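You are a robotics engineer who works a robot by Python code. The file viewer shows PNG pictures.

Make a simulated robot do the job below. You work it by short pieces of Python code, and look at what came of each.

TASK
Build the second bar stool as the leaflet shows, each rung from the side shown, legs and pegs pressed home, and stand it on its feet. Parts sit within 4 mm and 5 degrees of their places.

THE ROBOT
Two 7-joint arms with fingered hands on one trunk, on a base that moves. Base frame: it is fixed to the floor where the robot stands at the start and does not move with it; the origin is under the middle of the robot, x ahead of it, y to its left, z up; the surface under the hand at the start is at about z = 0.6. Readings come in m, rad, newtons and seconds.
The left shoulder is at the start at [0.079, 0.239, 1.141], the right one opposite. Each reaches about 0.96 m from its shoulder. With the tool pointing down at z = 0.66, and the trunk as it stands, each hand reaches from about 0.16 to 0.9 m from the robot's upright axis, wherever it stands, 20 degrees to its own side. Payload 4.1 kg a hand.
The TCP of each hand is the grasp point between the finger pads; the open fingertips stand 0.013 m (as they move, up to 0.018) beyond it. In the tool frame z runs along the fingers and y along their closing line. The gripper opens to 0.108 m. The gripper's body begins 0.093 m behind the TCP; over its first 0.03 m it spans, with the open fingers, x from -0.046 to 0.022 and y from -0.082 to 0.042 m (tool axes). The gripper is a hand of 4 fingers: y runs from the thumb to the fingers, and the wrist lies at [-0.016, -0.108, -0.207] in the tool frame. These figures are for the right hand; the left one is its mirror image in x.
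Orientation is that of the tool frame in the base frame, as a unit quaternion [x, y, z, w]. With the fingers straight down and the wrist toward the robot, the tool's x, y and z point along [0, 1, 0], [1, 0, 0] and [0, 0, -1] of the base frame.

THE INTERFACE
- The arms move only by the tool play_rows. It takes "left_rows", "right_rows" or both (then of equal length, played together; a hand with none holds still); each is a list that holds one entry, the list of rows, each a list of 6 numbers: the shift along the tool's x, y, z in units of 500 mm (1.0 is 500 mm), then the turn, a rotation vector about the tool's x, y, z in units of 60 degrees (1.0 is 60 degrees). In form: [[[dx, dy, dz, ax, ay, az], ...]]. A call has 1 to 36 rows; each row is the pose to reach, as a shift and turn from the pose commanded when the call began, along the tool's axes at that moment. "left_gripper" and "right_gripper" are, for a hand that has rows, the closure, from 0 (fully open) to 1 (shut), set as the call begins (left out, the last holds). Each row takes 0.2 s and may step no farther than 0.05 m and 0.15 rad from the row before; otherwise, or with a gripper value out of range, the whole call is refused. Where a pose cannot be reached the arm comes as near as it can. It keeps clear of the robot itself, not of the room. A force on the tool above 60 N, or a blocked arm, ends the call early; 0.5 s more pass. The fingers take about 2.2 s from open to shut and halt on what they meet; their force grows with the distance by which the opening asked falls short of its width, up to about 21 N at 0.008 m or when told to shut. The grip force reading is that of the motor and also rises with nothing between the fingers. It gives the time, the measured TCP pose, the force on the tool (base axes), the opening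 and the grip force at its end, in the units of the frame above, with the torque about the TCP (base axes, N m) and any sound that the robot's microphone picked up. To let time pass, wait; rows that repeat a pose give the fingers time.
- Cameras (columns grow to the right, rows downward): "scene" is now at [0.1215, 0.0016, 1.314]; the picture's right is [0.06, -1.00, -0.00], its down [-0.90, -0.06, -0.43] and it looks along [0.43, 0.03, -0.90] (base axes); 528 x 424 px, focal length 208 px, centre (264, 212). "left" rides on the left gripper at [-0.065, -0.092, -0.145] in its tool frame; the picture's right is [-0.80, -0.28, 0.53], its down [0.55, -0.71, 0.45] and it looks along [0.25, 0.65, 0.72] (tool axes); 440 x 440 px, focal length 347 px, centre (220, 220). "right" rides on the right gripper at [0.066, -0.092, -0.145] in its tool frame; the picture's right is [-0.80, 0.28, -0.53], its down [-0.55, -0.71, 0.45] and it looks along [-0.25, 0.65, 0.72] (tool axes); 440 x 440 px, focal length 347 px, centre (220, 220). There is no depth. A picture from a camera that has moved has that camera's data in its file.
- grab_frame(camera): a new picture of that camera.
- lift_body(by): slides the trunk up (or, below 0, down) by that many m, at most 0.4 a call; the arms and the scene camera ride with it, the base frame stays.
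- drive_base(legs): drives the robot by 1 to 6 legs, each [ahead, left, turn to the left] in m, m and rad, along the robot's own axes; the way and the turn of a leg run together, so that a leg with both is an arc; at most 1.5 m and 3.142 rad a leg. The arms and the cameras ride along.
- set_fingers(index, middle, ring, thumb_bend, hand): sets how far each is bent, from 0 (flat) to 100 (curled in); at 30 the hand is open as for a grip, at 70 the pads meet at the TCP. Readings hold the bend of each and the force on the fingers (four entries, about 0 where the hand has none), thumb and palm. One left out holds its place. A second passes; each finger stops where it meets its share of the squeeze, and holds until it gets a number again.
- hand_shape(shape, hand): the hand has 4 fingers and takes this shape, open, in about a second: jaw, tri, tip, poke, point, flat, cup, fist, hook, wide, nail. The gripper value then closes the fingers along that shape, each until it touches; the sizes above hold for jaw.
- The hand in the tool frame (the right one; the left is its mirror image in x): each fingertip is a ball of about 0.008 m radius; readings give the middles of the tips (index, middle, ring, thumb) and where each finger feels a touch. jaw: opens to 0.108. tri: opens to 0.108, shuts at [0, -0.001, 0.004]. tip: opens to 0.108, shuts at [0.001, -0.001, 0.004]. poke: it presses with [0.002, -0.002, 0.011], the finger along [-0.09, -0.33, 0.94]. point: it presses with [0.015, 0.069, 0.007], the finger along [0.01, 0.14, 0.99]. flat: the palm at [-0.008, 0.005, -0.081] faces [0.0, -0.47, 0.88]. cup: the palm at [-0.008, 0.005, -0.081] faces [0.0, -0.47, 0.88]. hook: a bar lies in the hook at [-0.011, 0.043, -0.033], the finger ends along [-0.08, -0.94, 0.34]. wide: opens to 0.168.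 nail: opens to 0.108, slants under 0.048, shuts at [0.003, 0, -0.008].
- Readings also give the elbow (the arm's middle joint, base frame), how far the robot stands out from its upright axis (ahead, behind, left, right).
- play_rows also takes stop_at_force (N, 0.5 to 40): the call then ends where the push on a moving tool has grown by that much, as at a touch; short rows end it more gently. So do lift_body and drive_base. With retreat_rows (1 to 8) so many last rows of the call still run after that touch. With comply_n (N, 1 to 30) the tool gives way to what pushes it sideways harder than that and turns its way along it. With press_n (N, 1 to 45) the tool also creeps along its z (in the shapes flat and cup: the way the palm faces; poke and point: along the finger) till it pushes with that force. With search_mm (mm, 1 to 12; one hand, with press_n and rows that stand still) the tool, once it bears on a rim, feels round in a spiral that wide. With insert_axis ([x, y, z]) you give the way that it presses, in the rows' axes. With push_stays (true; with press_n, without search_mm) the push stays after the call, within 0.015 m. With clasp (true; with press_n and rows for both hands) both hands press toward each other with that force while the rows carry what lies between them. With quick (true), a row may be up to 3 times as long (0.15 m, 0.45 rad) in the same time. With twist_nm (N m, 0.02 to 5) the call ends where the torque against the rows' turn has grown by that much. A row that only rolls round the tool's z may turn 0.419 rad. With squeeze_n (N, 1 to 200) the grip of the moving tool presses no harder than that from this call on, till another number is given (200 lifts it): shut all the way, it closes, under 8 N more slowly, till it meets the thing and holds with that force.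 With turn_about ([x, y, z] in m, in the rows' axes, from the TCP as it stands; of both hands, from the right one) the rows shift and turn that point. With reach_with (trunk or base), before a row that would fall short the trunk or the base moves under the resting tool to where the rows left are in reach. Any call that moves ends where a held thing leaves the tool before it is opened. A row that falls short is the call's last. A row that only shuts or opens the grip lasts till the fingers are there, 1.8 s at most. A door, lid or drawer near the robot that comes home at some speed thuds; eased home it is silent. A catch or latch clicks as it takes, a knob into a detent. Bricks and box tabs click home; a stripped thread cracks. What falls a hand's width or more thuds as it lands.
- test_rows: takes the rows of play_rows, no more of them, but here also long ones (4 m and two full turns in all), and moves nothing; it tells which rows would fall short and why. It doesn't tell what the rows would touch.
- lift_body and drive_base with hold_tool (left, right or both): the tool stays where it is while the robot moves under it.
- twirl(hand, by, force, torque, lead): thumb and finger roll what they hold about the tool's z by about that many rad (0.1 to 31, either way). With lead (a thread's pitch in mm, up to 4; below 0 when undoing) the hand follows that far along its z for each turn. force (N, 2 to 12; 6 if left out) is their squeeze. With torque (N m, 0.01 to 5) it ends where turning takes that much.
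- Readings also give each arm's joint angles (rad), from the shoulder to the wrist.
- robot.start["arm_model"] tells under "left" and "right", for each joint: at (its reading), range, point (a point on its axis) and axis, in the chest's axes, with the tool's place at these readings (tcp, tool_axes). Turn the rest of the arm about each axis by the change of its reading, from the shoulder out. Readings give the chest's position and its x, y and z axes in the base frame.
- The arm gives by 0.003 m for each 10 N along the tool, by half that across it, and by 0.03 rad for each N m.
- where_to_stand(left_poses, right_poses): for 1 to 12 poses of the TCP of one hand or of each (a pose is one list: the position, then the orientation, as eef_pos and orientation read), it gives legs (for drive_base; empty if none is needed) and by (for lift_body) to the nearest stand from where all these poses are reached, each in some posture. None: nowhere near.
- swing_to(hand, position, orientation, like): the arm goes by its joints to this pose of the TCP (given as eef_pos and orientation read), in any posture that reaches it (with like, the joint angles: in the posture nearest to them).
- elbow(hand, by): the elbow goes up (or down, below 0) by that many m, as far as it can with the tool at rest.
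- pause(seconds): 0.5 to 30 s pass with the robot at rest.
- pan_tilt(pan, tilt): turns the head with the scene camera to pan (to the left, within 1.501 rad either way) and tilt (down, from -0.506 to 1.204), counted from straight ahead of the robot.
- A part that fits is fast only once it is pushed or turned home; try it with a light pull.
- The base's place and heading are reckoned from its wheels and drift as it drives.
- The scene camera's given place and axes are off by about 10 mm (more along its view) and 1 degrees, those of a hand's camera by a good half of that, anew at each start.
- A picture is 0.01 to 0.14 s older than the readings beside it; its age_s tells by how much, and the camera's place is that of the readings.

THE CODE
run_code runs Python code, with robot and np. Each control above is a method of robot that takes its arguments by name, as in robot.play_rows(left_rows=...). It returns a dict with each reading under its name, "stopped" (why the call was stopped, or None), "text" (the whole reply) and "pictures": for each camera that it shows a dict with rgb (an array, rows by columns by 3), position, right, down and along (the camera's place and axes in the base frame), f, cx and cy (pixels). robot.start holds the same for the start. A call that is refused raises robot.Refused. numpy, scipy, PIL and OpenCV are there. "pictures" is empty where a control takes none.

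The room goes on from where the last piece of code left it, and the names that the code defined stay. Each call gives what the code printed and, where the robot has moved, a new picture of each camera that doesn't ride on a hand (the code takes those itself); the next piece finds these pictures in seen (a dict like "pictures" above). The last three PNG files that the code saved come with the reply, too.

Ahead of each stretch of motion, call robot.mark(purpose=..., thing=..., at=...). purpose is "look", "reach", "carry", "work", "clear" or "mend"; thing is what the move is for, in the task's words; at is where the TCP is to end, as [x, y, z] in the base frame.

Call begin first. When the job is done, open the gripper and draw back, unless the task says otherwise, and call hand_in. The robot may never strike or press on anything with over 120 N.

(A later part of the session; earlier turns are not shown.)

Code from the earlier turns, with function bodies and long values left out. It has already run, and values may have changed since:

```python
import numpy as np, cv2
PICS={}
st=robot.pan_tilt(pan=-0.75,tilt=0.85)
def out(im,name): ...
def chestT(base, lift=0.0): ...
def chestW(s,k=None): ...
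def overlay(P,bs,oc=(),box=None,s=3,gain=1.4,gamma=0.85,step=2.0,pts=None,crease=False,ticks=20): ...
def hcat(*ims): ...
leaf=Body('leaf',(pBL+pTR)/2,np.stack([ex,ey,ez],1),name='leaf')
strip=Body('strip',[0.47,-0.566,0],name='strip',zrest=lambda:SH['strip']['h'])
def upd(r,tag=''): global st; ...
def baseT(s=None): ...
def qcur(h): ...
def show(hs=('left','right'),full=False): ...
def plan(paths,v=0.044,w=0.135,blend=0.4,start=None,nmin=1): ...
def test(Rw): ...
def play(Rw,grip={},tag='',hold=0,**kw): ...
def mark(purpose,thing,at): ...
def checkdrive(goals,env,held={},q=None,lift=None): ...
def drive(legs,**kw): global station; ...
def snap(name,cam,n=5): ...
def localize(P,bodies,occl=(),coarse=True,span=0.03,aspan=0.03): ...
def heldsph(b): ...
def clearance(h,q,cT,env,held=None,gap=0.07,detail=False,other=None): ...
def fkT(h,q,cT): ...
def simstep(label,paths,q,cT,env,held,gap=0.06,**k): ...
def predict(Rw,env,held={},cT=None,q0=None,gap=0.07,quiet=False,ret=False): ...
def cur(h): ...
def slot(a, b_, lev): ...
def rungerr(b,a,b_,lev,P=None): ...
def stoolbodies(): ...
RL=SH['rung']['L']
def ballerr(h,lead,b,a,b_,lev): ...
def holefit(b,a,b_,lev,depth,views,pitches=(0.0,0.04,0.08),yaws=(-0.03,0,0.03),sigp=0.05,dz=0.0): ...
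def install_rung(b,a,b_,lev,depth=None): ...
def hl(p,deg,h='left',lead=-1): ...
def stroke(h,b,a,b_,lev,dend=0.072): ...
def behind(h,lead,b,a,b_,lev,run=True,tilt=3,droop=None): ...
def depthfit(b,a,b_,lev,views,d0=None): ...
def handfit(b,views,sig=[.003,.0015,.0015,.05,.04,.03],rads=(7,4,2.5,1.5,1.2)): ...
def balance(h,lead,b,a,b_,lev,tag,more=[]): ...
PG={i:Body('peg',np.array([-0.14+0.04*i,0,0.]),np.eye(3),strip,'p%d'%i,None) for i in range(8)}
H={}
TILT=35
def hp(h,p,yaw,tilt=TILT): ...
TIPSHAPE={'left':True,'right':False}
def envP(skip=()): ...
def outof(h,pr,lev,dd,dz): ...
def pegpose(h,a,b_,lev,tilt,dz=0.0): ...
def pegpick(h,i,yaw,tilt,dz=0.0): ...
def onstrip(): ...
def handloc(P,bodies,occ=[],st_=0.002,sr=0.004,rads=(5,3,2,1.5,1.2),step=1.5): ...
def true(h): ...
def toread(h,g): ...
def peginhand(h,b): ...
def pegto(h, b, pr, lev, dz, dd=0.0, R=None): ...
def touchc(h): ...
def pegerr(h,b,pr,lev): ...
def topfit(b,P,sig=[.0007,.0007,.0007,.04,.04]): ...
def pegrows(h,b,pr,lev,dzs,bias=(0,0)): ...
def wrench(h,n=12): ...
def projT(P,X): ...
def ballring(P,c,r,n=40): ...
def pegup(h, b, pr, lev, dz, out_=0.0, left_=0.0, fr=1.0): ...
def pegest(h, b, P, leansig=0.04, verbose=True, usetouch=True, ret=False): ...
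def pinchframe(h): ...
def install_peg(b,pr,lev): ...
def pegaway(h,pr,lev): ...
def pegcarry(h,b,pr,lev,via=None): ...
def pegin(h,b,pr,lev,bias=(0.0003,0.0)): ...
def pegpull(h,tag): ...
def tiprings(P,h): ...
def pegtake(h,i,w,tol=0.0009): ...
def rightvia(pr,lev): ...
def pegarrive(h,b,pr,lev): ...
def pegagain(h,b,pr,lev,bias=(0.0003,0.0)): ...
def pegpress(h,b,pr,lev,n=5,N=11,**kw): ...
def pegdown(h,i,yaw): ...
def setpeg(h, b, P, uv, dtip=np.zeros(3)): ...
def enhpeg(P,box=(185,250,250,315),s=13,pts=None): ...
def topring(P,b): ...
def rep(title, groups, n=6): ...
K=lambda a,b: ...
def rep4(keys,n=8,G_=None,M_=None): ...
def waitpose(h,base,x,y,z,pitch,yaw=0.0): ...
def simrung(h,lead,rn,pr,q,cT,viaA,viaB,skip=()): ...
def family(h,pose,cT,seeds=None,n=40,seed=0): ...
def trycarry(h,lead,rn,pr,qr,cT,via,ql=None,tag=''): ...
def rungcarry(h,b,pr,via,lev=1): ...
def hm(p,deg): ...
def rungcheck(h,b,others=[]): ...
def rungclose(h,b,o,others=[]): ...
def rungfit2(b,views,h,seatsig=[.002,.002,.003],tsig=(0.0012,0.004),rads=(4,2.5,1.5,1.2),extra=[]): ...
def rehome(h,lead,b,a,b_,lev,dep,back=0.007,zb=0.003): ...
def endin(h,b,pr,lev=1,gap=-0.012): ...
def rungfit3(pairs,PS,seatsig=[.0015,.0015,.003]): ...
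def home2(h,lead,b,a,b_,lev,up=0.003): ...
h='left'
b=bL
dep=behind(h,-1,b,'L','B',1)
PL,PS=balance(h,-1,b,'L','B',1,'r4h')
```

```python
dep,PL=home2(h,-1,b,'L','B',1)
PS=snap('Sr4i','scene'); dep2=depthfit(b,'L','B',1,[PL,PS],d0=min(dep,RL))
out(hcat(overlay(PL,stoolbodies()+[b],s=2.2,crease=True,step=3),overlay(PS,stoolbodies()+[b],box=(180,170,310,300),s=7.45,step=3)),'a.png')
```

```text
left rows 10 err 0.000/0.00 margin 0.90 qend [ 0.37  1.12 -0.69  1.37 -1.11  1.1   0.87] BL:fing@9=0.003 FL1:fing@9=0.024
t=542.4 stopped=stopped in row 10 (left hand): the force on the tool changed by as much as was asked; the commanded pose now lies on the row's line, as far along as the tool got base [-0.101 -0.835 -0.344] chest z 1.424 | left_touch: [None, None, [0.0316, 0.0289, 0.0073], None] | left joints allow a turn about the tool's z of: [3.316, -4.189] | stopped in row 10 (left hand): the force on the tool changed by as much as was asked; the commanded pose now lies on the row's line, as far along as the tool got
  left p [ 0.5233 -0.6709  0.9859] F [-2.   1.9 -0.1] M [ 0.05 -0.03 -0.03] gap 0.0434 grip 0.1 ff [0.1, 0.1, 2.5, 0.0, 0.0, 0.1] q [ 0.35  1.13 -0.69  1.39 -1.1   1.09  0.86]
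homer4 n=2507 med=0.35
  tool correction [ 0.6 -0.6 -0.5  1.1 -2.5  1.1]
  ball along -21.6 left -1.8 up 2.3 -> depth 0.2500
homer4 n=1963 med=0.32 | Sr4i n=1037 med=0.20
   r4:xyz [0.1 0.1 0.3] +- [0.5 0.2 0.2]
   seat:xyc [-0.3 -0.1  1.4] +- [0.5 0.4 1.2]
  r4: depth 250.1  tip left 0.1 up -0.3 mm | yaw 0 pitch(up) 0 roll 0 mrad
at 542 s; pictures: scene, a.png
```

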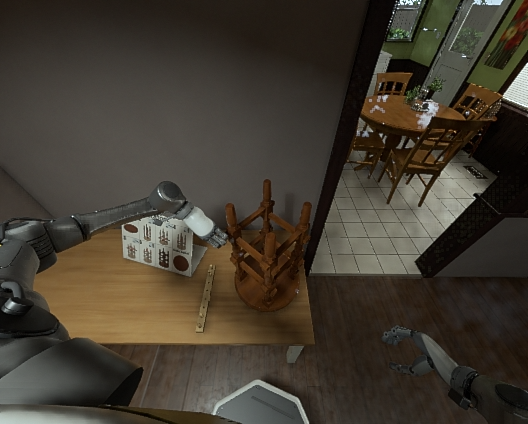

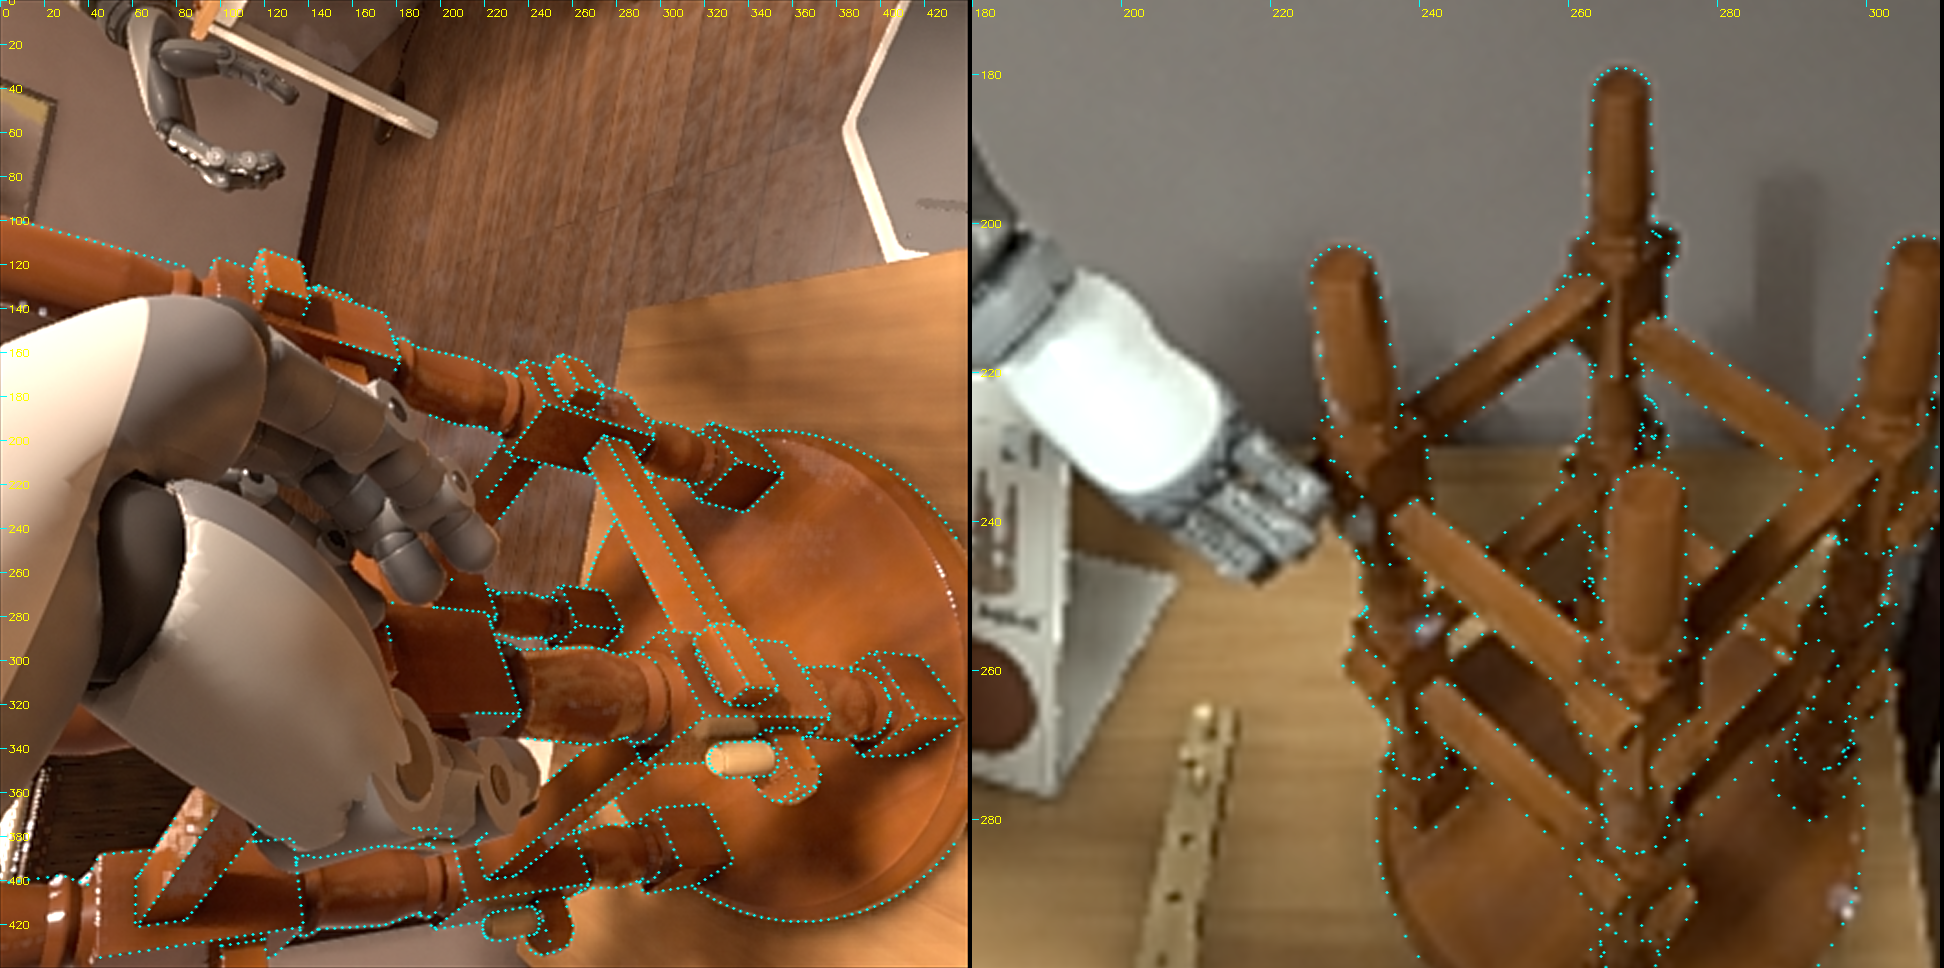

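```python
install_rung(b,'L','B',1,dep2)
c=cur('left'); e,d=slot('L','B',1); bC=baseT(); cT=chestW(st)
wL=hp('left',(0.44,-0.56,0.945),25); 
RwL=plan({'left':[(c[0]-d*0.06,c[1]),hl((0.41,-0.53,0.97),20),wL]}); q,W=predict(RwL,envP(),{},gap=0.044,ret=True); test(RwL); print(W['left']['Q'][::3].round(2))
def leftvia(pr,lev):
    z=pegpose('left',pr[0],pr[1],lev,TILT,0.03)[0][2]
    return [hp('left',(0.55,-0.59,z-0.10),10)] if pr=='FL' else [hp('left',(0.57,-0.585,z-0.12),15),hp('left',(0.66,-0.68,z-0.005),-35)]
def rightvia(pr,lev):
    z=pegpose('right',pr[0],pr[1],lev,TILT,0.03)[0][2]
    v=[hp('right',(0.315,-0.67,0.715),24),hp('right',(0.29,-0.80,0.73),24),hp('right',(0.295,-0.96,0.78),28),hp('right',(0.40,-1.10,0.90),36)]
    return v+([hp('right',(0.53,-1.10,z-0.015),44)] if pr=='FR' else [hp('right',(0.57,-1.125,z-0.02),44),hp('right',(0.68,-1.02,z),46)])
svT=dict(TIPSHAPE); TIPSHAPE['left']=TIPSHAPE['right']=True
def simpegs(Ps,q0,z=1.217):
    cTP=chestT(Ps,z-1.1388); q=dict(q0); txt=[]
    def step(lab,h,path,E,gap):
        nonlocal q
        q,W=predict(plan({h:path},start={h:fkT(h,q[h],cTP)}),E,{},cTP,q,gap,True,True); w=W[h]
        print('   %-8s e%.3f m%.2f'%(lab,w['err'],w['margin']),q[h].round(2),' '.join('%s:%s=%.3f'%(k,v[1],v[0]) for k,v in w['worst'].items() if v[0]<0.03 and v[1] not in('fing',) and not(k=='body' and v[0]>-0.01)))
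    for h,i,yw,pr in (('left',6,55,'FL'),('left',7,55,'RB'),('right',1,25,'FR'),('right',0,25,'LB')):
        via=leftvia(pr,1) if h=='left' else rightvia(pr,1); E=envP((i,))
        pv=[]
        if i==7: pv=[outof(h,'FL',1,0.035,0.025)]+leftvia('FL',1)[::-1]
        if i==1: pv=rightvia('FR',1)[:3][::-1]
        if i==0: pv=[outof(h,'FR',1,0.035,0.025)]+rightvia('FR',1)[::-1]
        step('to p%d'%i,h,pv+[pegpick(h,i,yw,TILT,0.05),pegpick(h,i,yw,TILT,0.0)],E,0.026)
        step('in '+pr,h,[pegpick(h,i,yw,TILT,0.05)]+via+[outof(h,pr,1,0.025,0.03),pegpose(h,pr[0],pr[1],1,TILT,0.0)],E,0.012)
        if i==7: step('back',h,[outof(h,'RB',1,0.035,0.025),leftvia('RB',1)[1],hp('left',(0.50,-0.5,0.95),0)],E,0.026)
for Ps in ((-0.06,-0.80,0.0),(-0.02,-0.78,0.05)):
    print(Ps); checkdrive([Ps],envP(),{},q); simpegs(Ps,q)
TIPSHAPE.update(svT)
```

```text
left rows 25 err 0.000/0.00 margin 0.53 qend [-0.46  1.06 -0.44  1.98 -0.37 -0.56  2.3 ] BL:fing@0=0.026 FL1:fing@0=0.041 LB1:fing@0=0.013
  test: every row is in reach
[[ 0.31  1.16 -0.68  1.42 -1.09  1.08  0.85]
 [ 0.09  1.28 -0.6   1.57 -1.01  0.92  1.01]
 [-0.06  1.36 -0.58  1.65 -0.95  0.71  1.3 ]
 [-0.18  1.43 -0.57  1.71 -0.87  0.51  1.57]
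 [-0.3   1.43 -0.54  1.75 -0.75  0.32  1.77]
 [-0.39  1.35 -0.48  1.8  -0.63  0.12  1.92]
 [-0.45  1.26 -0.45  1.86 -0.53 -0.11  2.07]
 [-0.47  1.15 -0.45  1.94 -0.43 -0.37  2.21]
 [-0.46  1.06 -0.44  1.98 -0.37 -0.56  2.3 ]]
(-0.06, -0.8, 0.0)
legs [[0.035, 0.041, 0.344]] base/tleg:@1.0=0.083
   to p6    e0.000 m0.53 [ 0.2   0.43 -0.8   1.42 -0.46 -0.98  2.32] 
   in FL    e0.000 m0.39 [ 1.08  0.97 -1.02  1.78  1.82 -0.82  0.3 ] 
   to p7    e0.000 m0.41 [ 0.33  0.46 -0.9   1.31 -0.38 -0.96  2.41] 
   in RB    e0.000 m0.48 [ 1.35  0.46 -1.08  0.95  1.97 -0.95 -0.  ] 
   back     e0.000 m0.32 [ 0.71  1.57 -1.2   2.19  0.78 -0.31  1.51] 
   to p1    e0.000 m0.38 [ 0.69  0.18 -1.69  1.32 -0.24 -0.48  2.09] 
   in FR    e0.000 m0.38 [ 1.31  1.16 -1.59  1.29 -0.42  0.97  2.42] 
   to p0    e0.000 m0.38 [ 0.65  0.19 -1.72  1.4  -0.3  -0.56  2.13] 
   in LB    e0.000 m0.31 [ 1.42  0.61 -1.65  0.57 -0.33  1.16  2.43] 
(-0.02, -0.78, 0.05)
legs [[0.073, 0.066, 0.394]] right/FL:fing@1.0=0.096 right/FR:fing@1.0=0.069 right/FL1:fing@1.0=0.097 right/FR1:fing@1.0=0.070 right/RB1:fing@1.0=0.066 base/tleg:@1.0=0.060 base/edge:@1.0=0.099
   to p6    e0.000 m0.51 [ 0.15  0.38 -0.84  1.48 -0.52 -1.02  2.3 ] 
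   in FL    e0.000 m0.30 [ 1.07  0.92 -1.03  1.9   1.68 -0.81  0.45] 
   to p7    e0.000 m0.31 [ 0.28  0.41 -0.91  1.38 -0.44 -1.01  2.37] 
   in RB    e0.000 m0.39 [ 1.33  0.45 -1.1   1.15  1.85 -0.88  0.17] 
   back     e0.000 m0.22 [ 0.59  1.51 -1.06  2.29  0.7  -0.43  1.54] 
   to p1    e0.000 m0.31 [ 0.57  0.28 -1.64  1.48 -0.31 -0.58  2.04] 
   in FR    e0.000 m0.32 [ 0.99  1.3  -1.14  1.43 -0.69  1.04  2.58] 
   to p0    e0.000 m0.33 [ 0.57  0.28 -1.73  1.54 -0.4  -0.65  2.15] 
   in LB    e0.000 m0.33 [ 1.22  0.83 -1.2   0.91 -0.78  1.12  2.64]
at 542 s; pictures: scene
```

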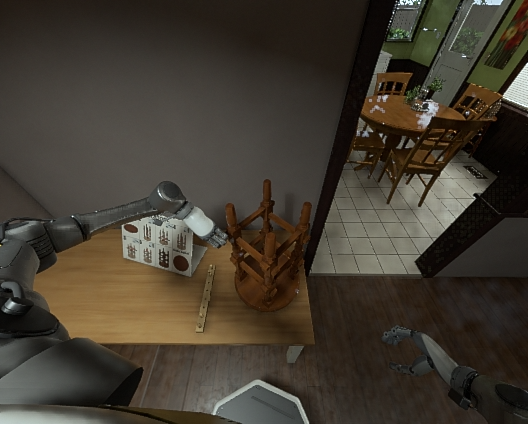

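```python
import inspect
print(show(('left','right'),True) if True else None)
print({k:(len(v) if hasattr(v,'__len__') else v) for k,v in RwL.items()} if isinstance(RwL,dict) else type(RwL))
```

```text
t=542.4 stopped=stopped in row 10 (left hand): the force on the tool changed by as much as was asked; the commanded pose now lies on the row's line, as far along as the tool got base [-0.101 -0.835 -0.344] chest z 1.424 | left_touch: [None, None, [0.0316, 0.0289, 0.0073], None] | left joints allow a turn about the tool's z of: [3.316, -4.189] | stopped in row 10 (left hand): the force on the tool changed by as much as was asked; the commanded pose now lies on the row's line, as far along as the tool got
  left p [ 0.5233 -0.6709  0.9859] F [-2.   1.9 -0.1] M [ 0.05 -0.03 -0.03] gap 0.0434 grip 0.1 ff [0.1, 0.1, 2.5, 0.0, 0.0, 0.1] q [ 0.35  1.13 -0.69  1.39 -1.1   1.09  0.86]
     tips [[-0.0098, 0.0291, 0.0039], [0.0097, 0.0306, 0.0036], [0.0284, 0.0295, -0.0004], [0.0032, -0.0308, 0.0029]] bend [54.0, 53.0, 54.0, 55.0]
  right p [ 0.1804 -1.2093  0.9254] F [0.6 0.1 0.2] M [-0.01  0.02  0.05] gap 0.0439 grip 0.1 ff [0.0, 0.1, 0.0, 0.1, 0.0, 0.0] q [ 0.12  1.27 -1.16  1.95 -0.56 -0.16  2.17]
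     tips [[0.0098, 0.0302, 0.0048], [-0.0107, 0.0287, 0.0038], [-0.028, 0.0303, -0.0007], [-0.0032, -0.0299, 0.0026]] bend [53.0, 54.0, 54.0, 53.0]
None
{'left': 25}
at 542 s; pictures: none, as the robot has not moved
```

```python
print(wL[0], RwL['left'][0][0], RwL['left'][-1][0])
predict(RwL,envP(),{},gap=0.043)
mark('clear','last upper rung',wL[0]); play(RwL,tag='clear LB1'); show(('left',))
Ps=np.array([-0.03,-0.785,0.04])
q={h:qcur(h) for h in ('left','right')}
legs_=checkdrive([Ps],envP(),{},q); print(legs_)
```

```text
[ 0.44  -0.56   0.945] [ 0.5108 -0.6593  0.9859] [ 0.44  -0.56   0.945]
  left rows 25 err 0.000/0.00 margin 0.53 qend [-0.46  1.06 -0.44  1.98 -0.37 -0.56  2.3 ] BL:fing@0=0.026 FL1:fing@0=0.041 LB1:fing@0=0.013
t=547.8 stopped=None base [-0.101 -0.835 -0.344] chest z 1.423 | left joints allow a turn about the tool's z of: [5.934, -1.92]
  left p [ 0.44   -0.563   0.9455] F [ 0.1 -0.6 -0.2] M [ 0.05 -0.01  0.  ] gap 0.0434 grip 0.0 ff [0.1, 0.0, 0.1, 0.1, 0.1, 0.1] q [-0.48  1.04 -0.42  1.99 -0.36 -0.56  2.27]
legs [[0.063, 0.06, 0.384]] right/FL:fing@1.0=0.097 right/FR:fing@1.0=0.092 right/FL1:fing@1.0=0.095 right/FR1:fing@1.0=0.086 right/RB1:fing@1.0=0.086 base/tleg:@1.0=0.066
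[[0.06336735943961748, 0.060223831402962405, 0.383744786732566]]
at 548 s; pictures: scene
```

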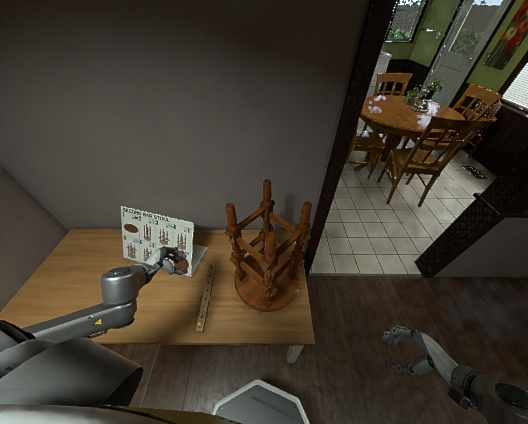

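```python
legs_=checkdrive([Ps],envP(),{},q,lift=-0.207); print(legs_)
cTP=chestT(Ps,1.217-1.1388)
for h in q: print(h,fkT(h,q[h],cTP)[0].round(3))
simpegs(Ps,q)
```

```text
legs [[0.063, 0.06, 0.384]] left/table:l7@0.0=-0.085 left/strip:cam@0.0=-0.030 left/p0:cam@0.0=-0.016 left/p1:cam@0.0=-0.007 right/table:cam@1.0=-0.028 right/seat:palm@1.0=0.099 base/tleg:@1.0=0.066
[[0.06336735943961748, 0.060223831402962405, 0.383744786732566]]
left [ 0.367 -0.331  0.741]
right [ 0.37  -1.029  0.723]
   to p6    e0.000 m0.51 [ 0.16  0.38 -0.81  1.46 -0.52 -1.01  2.29] 
   in FL    e0.000 m0.32 [ 1.06  0.93 -1.    1.87  1.71 -0.83  0.41] 
   to p7    e0.000 m0.34 [ 0.28  0.41 -0.89  1.36 -0.44 -1.    2.36] 
   in RB    e0.000 m0.41 [ 1.33  0.45 -1.07  1.11  1.86 -0.91  0.13] 
   back     e0.000 m0.24 [ 0.6   1.52 -1.06  2.27  0.74 -0.41  1.51] 
   to p1    e0.000 m0.33 [ 0.6   0.26 -1.65  1.45 -0.3  -0.56  2.06] 
   in FR    e0.000 m0.33 [ 1.07  1.27 -1.25  1.4  -0.64  1.02  2.55] 
   to p0    e0.000 m0.34 [ 0.6   0.26 -1.73  1.51 -0.38 -0.64  2.17] 
   in LB    e0.000 m0.35 [ 1.27  0.79 -1.27  0.84 -0.71  1.12  2.6 ]
at 548 s; pictures: none, as the robot has not moved
```

```python
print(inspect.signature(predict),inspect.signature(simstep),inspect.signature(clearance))
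cT1=chestT(Ps,1.423-1.1388)
pr_=fkT('right',q['right'],cT1); pl_=fkT('left',q['left'],cT1)
# right held: relative to lowered chest it rises by 0.207
low=fkT('right',q['right'],cTP); lowl=fkT('left',q['left'],cTP)
q2,W=predict(plan({'right':[pr_],'left':[lowl]},start={'right':low,'left':lowl}),envP(),{},cTP,q,0.043,False,True)
print(q2)
_=predict({'right':[pr_],'left':[lowl]},envP(),{},cTP,q2,0.043,False,True)
simpegs(Ps,q2)
```

```text
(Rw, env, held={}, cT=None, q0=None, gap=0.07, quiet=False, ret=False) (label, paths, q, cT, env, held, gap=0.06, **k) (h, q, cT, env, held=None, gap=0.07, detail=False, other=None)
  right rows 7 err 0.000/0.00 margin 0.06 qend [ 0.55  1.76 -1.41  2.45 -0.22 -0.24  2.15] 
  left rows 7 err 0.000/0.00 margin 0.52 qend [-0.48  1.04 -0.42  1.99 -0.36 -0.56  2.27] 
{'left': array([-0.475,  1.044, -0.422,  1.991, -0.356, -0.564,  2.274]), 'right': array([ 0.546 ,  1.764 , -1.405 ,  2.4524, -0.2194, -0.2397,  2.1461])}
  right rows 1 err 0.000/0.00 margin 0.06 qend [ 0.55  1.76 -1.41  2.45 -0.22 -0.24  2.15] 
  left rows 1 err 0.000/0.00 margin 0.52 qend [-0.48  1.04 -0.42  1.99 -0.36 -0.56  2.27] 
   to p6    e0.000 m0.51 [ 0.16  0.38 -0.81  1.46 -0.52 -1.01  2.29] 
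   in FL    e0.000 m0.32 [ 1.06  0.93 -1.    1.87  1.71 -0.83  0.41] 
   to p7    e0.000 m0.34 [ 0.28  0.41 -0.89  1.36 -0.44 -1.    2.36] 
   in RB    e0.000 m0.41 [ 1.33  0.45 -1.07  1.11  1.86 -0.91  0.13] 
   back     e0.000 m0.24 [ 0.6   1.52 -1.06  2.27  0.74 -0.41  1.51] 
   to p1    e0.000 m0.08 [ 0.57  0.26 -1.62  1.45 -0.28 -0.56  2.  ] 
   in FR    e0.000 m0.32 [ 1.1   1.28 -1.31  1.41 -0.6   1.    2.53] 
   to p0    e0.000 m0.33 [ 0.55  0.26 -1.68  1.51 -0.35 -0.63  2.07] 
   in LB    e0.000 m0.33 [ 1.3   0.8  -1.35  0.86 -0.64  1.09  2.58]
at 548 s; pictures: none, as the robot has not moved
```

```python
mark('reach','pegs',pegpick('left',6,55,TILT,0.035)[0])
legs_=checkdrive([Ps],envP(),{},q); drive(legs_)
upd(robot.lift_body(by=-0.07,hold_tool='right'),'lift'); show(('left','right'))
upd(robot.lift_body(by=-0.137),'lift'); 
upd(robot.pan_tilt(pan=0.0,tilt=0.8),'head'); show(('left','right'))
PS=snap('pegstand2','scene',3)
localize(PS,stoolbodies()+[strip]+onstrip(),[leaf])
print(baseT())
out(overlay(PS,stoolbodies()+[strip,leaf]+onstrip(),s=3),'a.png')
```

```text
legs [[0.063, 0.06, 0.384]] right/FL:fing@1.0=0.097 right/FR:fing@1.0=0.092 right/FL1:fing@1.0=0.095 right/FR1:fing@1.0=0.086 right/RB1:fing@1.0=0.086 base/tleg:@1.0=0.066
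t=551.4 stopped=None base [-0.029 -0.782  0.032] chest z 1.352
  left p [ 0.3737 -0.3343  0.8756] F [-0.   0.2 -0.1] M [ 0.04  0.   -0.03] gap 0.0434 grip 0.1 ff [0.0, 0.0, 0.1, 0.0, 0.0, 0.1] q [-0.47  1.04 -0.43  1.99 -0.36 -0.56  2.28]
  right p [ 0.3693 -1.0313  0.9262] F [ 0.  -0.1 -0.6] M [ 0.04 -0.04  0.02] gap 0.0439 grip 0.0 ff [0.1, 0.0, 0.1, 0.0, 0.0, 0.1] q [ 0.24  1.44 -1.25  2.15 -0.48 -0.23  2.19]
t=554.9 stopped=None base [-0.029 -0.782  0.032] chest z 1.217
  left p [ 0.3728 -0.3345  0.7386] F [ 0.2 -0.7  0.6] M [ 0.03 -0.01 -0.01] gap 0.0434 grip 0.1 ff [0.0, 0.0, 0.0, 0.0, 0.0, 0.0] q [-0.48  1.04 -0.42  1.99 -0.36 -0.56  2.27]
  right p [ 0.3702 -1.0313  0.7878] F [-0.2  0.2 -0.1] M [ 0.02 -0.02  0.02] gap 0.0439 grip 0.0 ff [0.0, 0.0, 0.0, 0.0, 0.1, 0.0] q [ 0.24  1.44 -1.25  2.14 -0.48 -0.22  2.2 ]
coarse [14.0645 -0.     -0.003   0.01  ]
pegstand2 n=1204 med=0.21
   base [ 0.1  2.6 -3.9] +- [0.1 0.4 0.7]
base now [-0.0289 -0.7828  0.0383]
[-0.0289 -0.7828  0.0383]
at 555 s; pictures: scene, a.png
```

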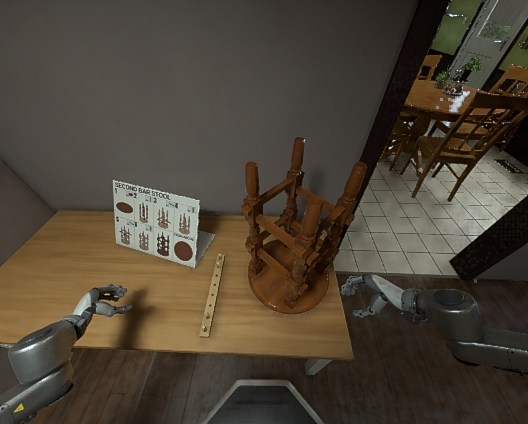

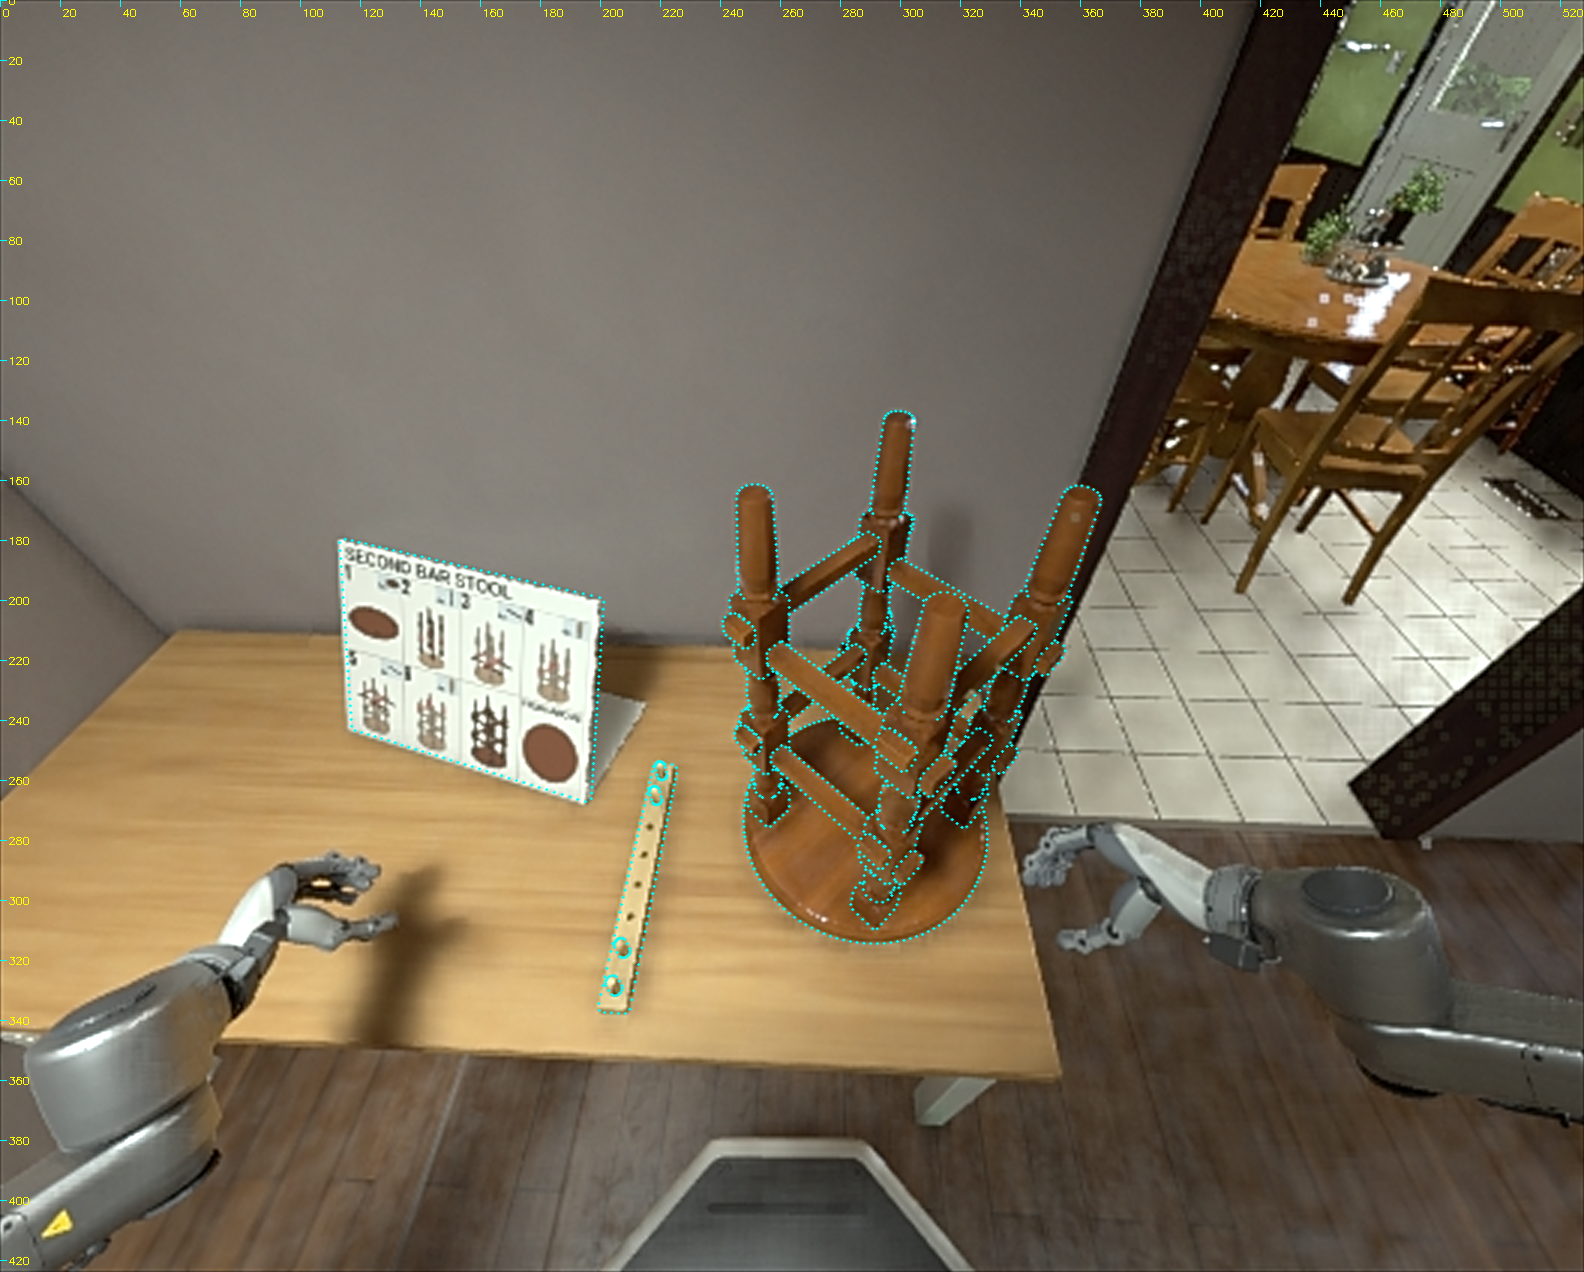

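```python
h='left'; i=6
g=pegpick(h,i,55,TILT,0.035)
Rw=plan({h:[pegpick(h,i,55,TILT,0.07),g]})
TIPSHAPE['left']=True
predict(Rw,envP((i,)),{},gap=0.108); print(test(Rw))
mark('reach','peg',g[0])
upd(robot.hand_shape(shape='tip',hand='left'),'tip')
play(Rw,grip={h:0.76},tag='over p6'); show((h,))
P=snap('pk6l1',h); handloc(P,[strip]+onstrip(),[])
out(overlay(P,[strip]+onstrip(),s=2),'a.png')
```

```text
left rows 10 err 0.000/0.00 margin 0.50 qend [ 0.16  0.42 -0.81  1.59 -0.46 -1.1   2.24] leaf:fing@9=0.015 LB0:cam@9=0.058 strip:fing@9=0.056 p7:fing@9=0.045
  test: every row is in reach
True
t=559.1 stopped=None base [-0.029 -0.783  0.038] chest z 1.215 | left joints allow a turn about the tool's z of: [1.396, -2.094]
  left p [ 0.5634 -0.5765  0.6728] F [-0.8  0.   0.4] M [ 0.01 -0.   -0.01] gap 0.027 grip 0.1 ff [0.1, 0.0, 0.0, 0.1, 0.0, 0.0] q [ 0.15  0.42 -0.8   1.61 -0.46 -1.1   2.22]
pk6l1 n=381 med=0.10
  tool correction [1.  0.2 0.4 2.  1.6 3.8]
at 559 s; pictures: scene, a.png
```

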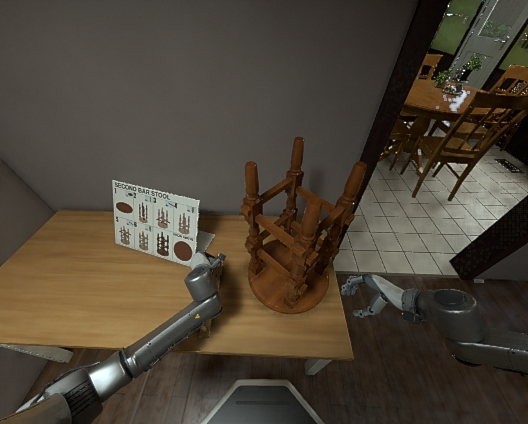

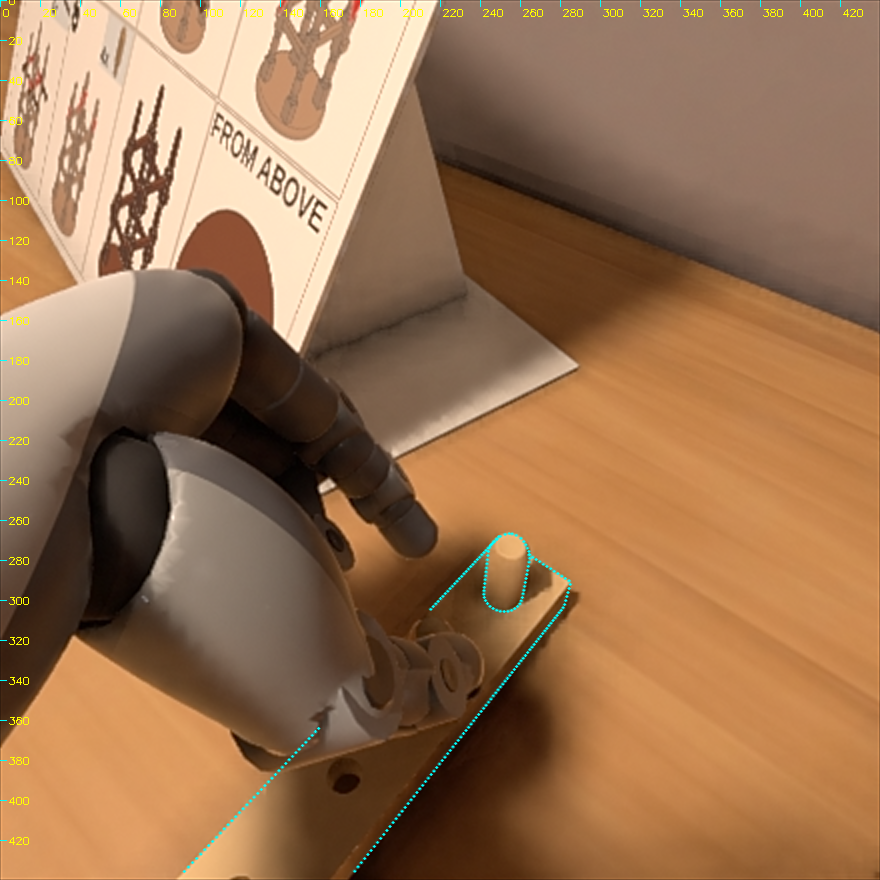

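```python
w,P=pegdown(h,i,55); print(w)
ok=pegtake(h,i,w); print(ok)
```

```text
left rows 4 err 0.000/0.00 margin 0.71 qend [ 0.16  0.38 -0.81  1.48 -0.51 -1.02  2.29] leaf:fing@3=0.043 LB0:cam@0=0.057 strip:fing@3=0.012 p0:wr@3=0.053 p1:wr@3=0.052 p7:fing@3=0.017
t=560.4 stopped=None base [-0.029 -0.783  0.038] chest z 1.215 | left joints allow a turn about the tool's z of: [1.396, -2.269]
  left p [ 0.5626 -0.5752  0.6391] F [ 0.2 -1.3  0.6] M [ 0.05 -0.03 -0.01] gap 0.027 grip 0.1 ff [0.0, 0.0, 0.0, 0.1, 0.0, 0.0] q [ 0.15  0.39 -0.81  1.48 -0.52 -1.02  2.3 ]
pk6l2 n=412 med=0.14
  tool correction [-1.2 -1.7  0.9 -1.9  0.2  3.9]
  peg centre from pinch (tool mm) [1.1 1.1 0.4] world [ 0.1  1.3 -0.9] axis in pinch frame [-0.576  0.006 -0.818]
[ 0.0001  0.0013 -0.0009]
pk6l3 n=404 med=0.13
  tool correction [ 0.9 -1.3  0.8 -2.4  1.3  4.2]
  peg centre from pinch (tool mm) [0.2 0.4 0.9] world [ 0.5  0.2 -0.9] axis in pinch frame [-0.575  0.006 -0.818]
t=562.1 stopped=None base [-0.029 -0.783  0.038] chest z 1.215 | left_mean force: [-0.13, 0.03, -0.09] | left_touch: [[-0.0022, 0.0069, 0.0037], None, None, [-0.0009, -0.0072, 0.0033]] | right_mean force: [-0.04, 0.03, -0.05] | left joints allow a turn about the tool's z of: [1.396, -2.269]
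  left p [ 0.5634 -0.5754  0.6402] F [-0.6 -0.3  0.5] M [-0.05  0.04 -0.01] gap 0.0101 grip 20.0 ff [15.1, 0.1, 0.0, 0.1, 15.4, 0.0] q [ 0.15  0.39 -0.81  1.49 -0.52 -1.02  2.3 ]
     tips [[-0.0027, 0.0107, 0.0032], [0.0092, -0.0038, -0.0539], [0.0272, -0.0069, -0.0623], [-0.0007, -0.0132, 0.0035]] bend [67.0, 95.0, 96.0, 66.0]
  pk6l3 n=46 top px [216.1 284.3] r 5.10 | pinch pt [0.6 1.1 5.4] tip [18.   1.3 28.6] | lean to index -23, pivot 32 mrad
  pk6l4 n=47 top px [218.8 284.9] r 5.06 | pinch pt [-0.7  0.1  5.7] tip [16.7  0.1 28.9] | lean to index -19, pivot 31 mrad
  top moved px [2.7 0.6]
True
at 562 s; pictures: scene, a.png
```

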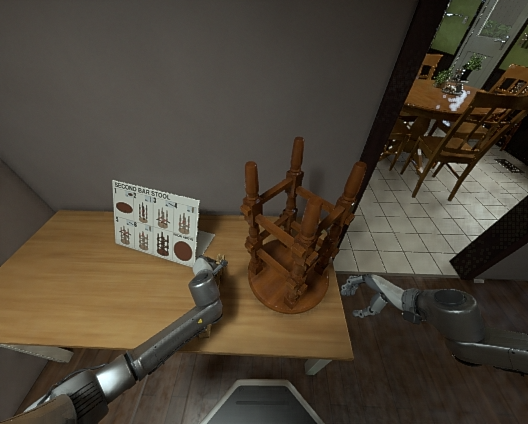

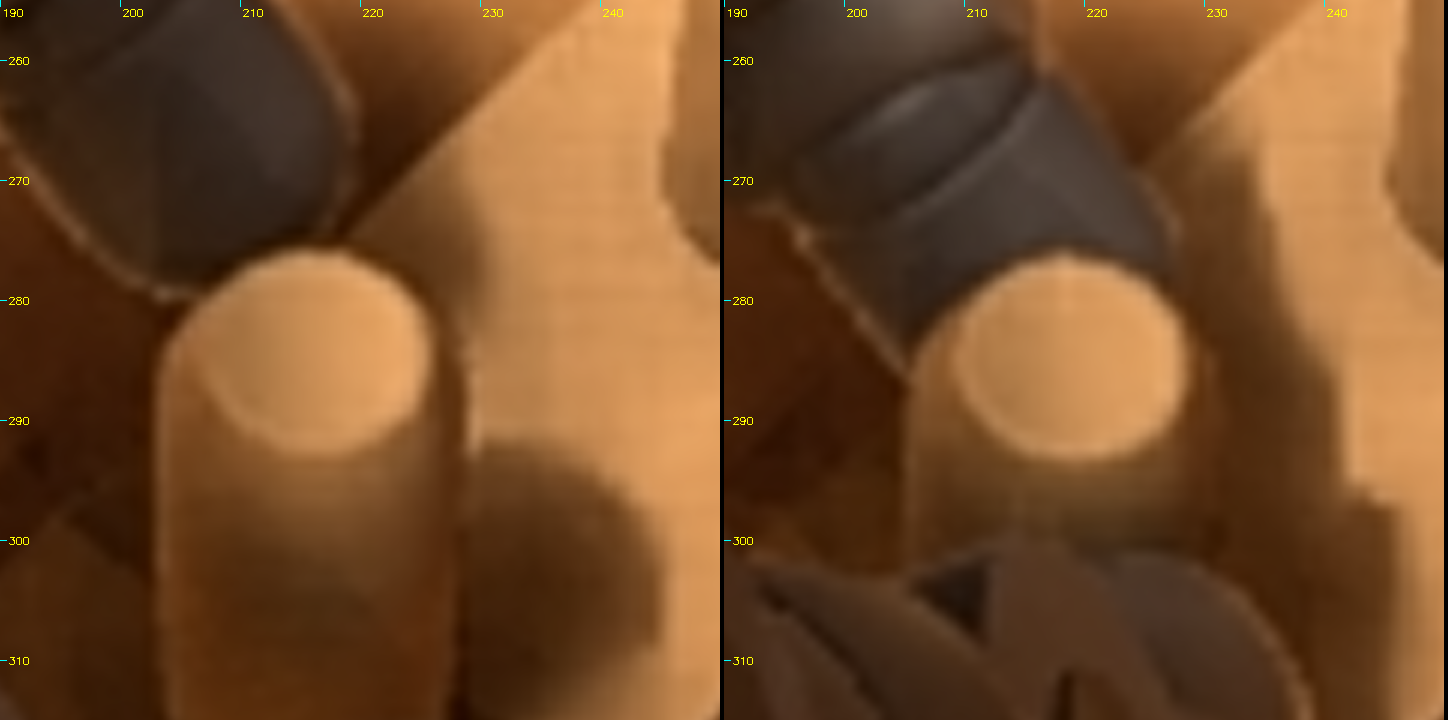

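```python
b=PG[6]
P4=PICS['pk6l4'] if 'pk6l4' in PICS else None
setpeg(h,b,P4,(218.8,284.9),np.array([-0.0007,-0.0005,0.00015])); H[h]=heldsph(b)
pr='FL'; lev=1
Rw=pegcarry(h,b,pr,lev,via=leftvia(pr,1))
predict(Rw,envP((i,)),H,gap=0.012); ok=test(Rw)
```

```text
left rows 19 err 0.000/0.00 margin 0.31 qend [ 1.09  0.94 -0.97  1.87  1.74 -0.87  0.43] leaf:fing@0=0.046 BL:fing@18=0.006 LB0:cam@2=0.058 FL1:held@18=0.009 LB1:held@18=0.015 strip:fing@0=0.018 p0:wr@0=0.058 p1:wr@0=0.057 p7:fing@0=0.019
  test: every row is in reach
at 562 s; pictures: scene
```

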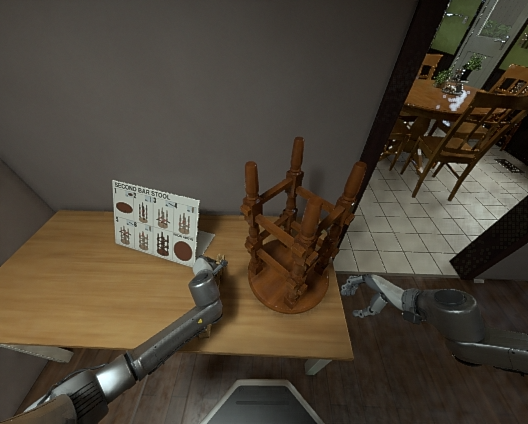

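```python
mark('carry','peg to the upper rung',Rw[h][-1][0]); play(Rw,tag='carry p6'); show((h,))
P=pegarrive(h,b,pr,lev)
```

```text
t=566.4 stopped=None base [-0.029 -0.783  0.038] chest z 1.215 | left_touch: [[-0.0013, 0.0067, 0.0039], None, None, [-0.0014, -0.0074, 0.0036]] | left joints allow a turn about the tool's z of: [1.92, -3.316]
  left p [ 0.5755 -0.7061  1.014 ] F [ 0.  -0.7  0. ] M [ 0.01  0.   -0.01] gap 0.0075 grip 19.9 ff [18.4, 0.1, 0.1, 0.1, 18.5, 0.1] q [ 1.07  0.95 -0.95  1.89  1.74 -0.87  0.43]
inp6a n=2952 med=0.35
  tool correction [ 0.2  0.5 -0.4  0.6  0.7  0.4]
  inp6a n=42 top px [217.8 284.1] r 4.69 | pinch pt [-0.7  0.   5.2] tip [16.4 -0.7 28.6] | lean to index 10, pivot 19 mrad
  top moved px since the pick [-1.  -0.8]
  pin tip from hole: out 7.2 left 1.8 | head base up 23.6 mm | lean out -15 left 4 mrad
at 566 s; pictures: scene, a.png
```

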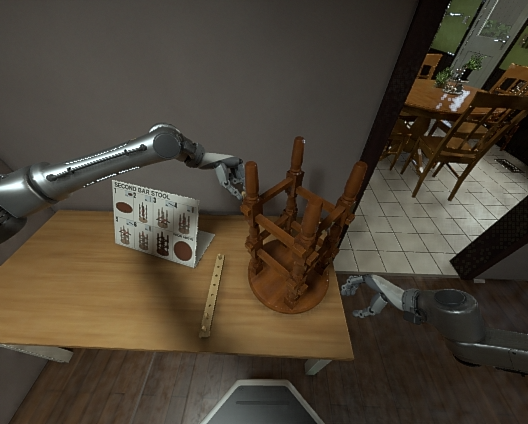

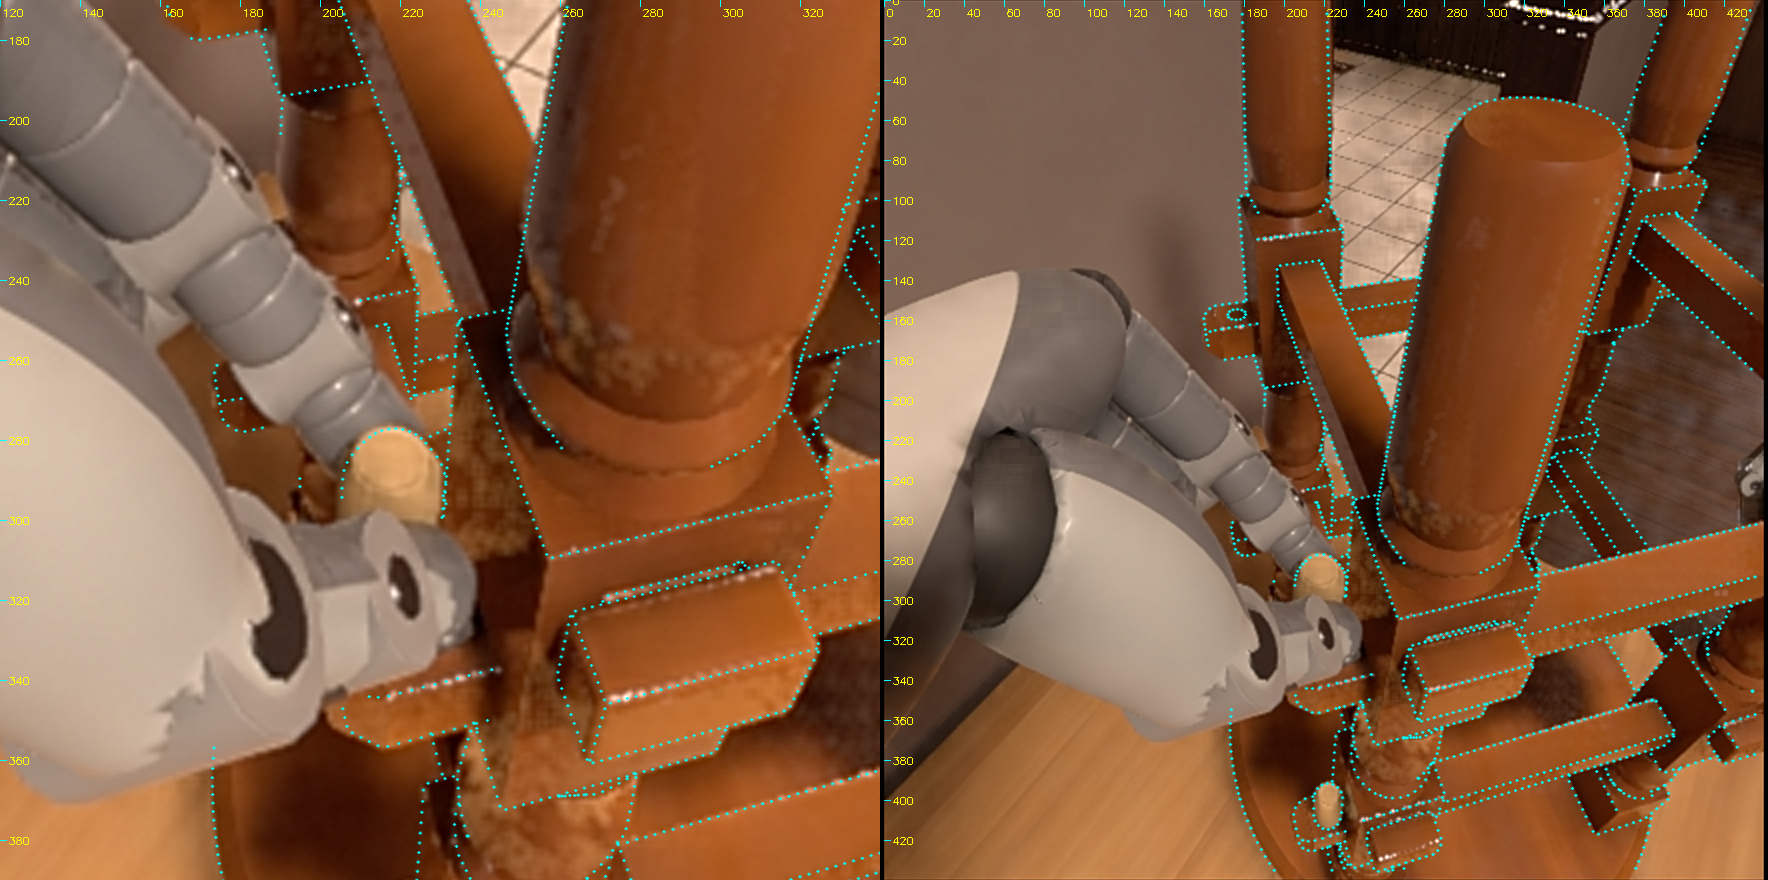

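```python
P=pegin(h,b,pr,lev)
out(overlay(P,stoolbodies()+[b],box=(120,170,340,390),s=4,crease=True,step=2,gain=1.3),'a.png')
```

```text
pin tip from hole: out 7.2 left 1.8 | head base up 23.6 mm | lean out -15 left 4 mrad
  left rows 6 err 0.000/0.00 margin 0.63 qend [ 1.05  0.93 -0.97  1.87  1.71 -0.85  0.43] BL:fing@5=0.001 FL1:fing@5=0.017 LB1:fing@5=0.009
t=568.4 stopped=stopped in row 6 (left hand): the force on the tool changed by as much as was asked; the commanded pose now lies on the row's line, as far along as the tool got base [-0.029 -0.783  0.038] chest z 1.215 | left_touch: [[-0.0011, 0.0067, 0.0037], None, None, [-0.001, -0.0065, 0.0024]] | left joints allow a turn about the tool's z of: [1.92, -3.316] | stopped in row 6 (left hand): the force on the tool changed by as much as was asked; the commanded pose now lies on the row's line, as far along as the tool got
  left p [ 0.5747 -0.7137  1.0032] F [-0.9  0.1  0.3] M [ 0.01 -0.    0.  ] gap 0.0075 grip 20.2 ff [18.6, 0.0, 0.0, 0.1, 18.7, 0.0] q [ 1.06  0.94 -0.96  1.89  1.72 -0.86  0.44]
inp6b n=2974 med=0.38
  tool correction [-0.1 -0.9  0.9  2.8  0.1 -1.2]
  inp6b n=44 top px [217.8 284.1] r 4.76 | pinch pt [-0.4  0.2  5.5] tip [16.8 -0.6 28.9] | lean to index 11, pivot 24 mrad
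  pin tip from hole: out -0.3 left -1.3 | head base up 12.0 mm | lean out -0 left 1 mrad
at 568 s; pictures: scene, a.png
```

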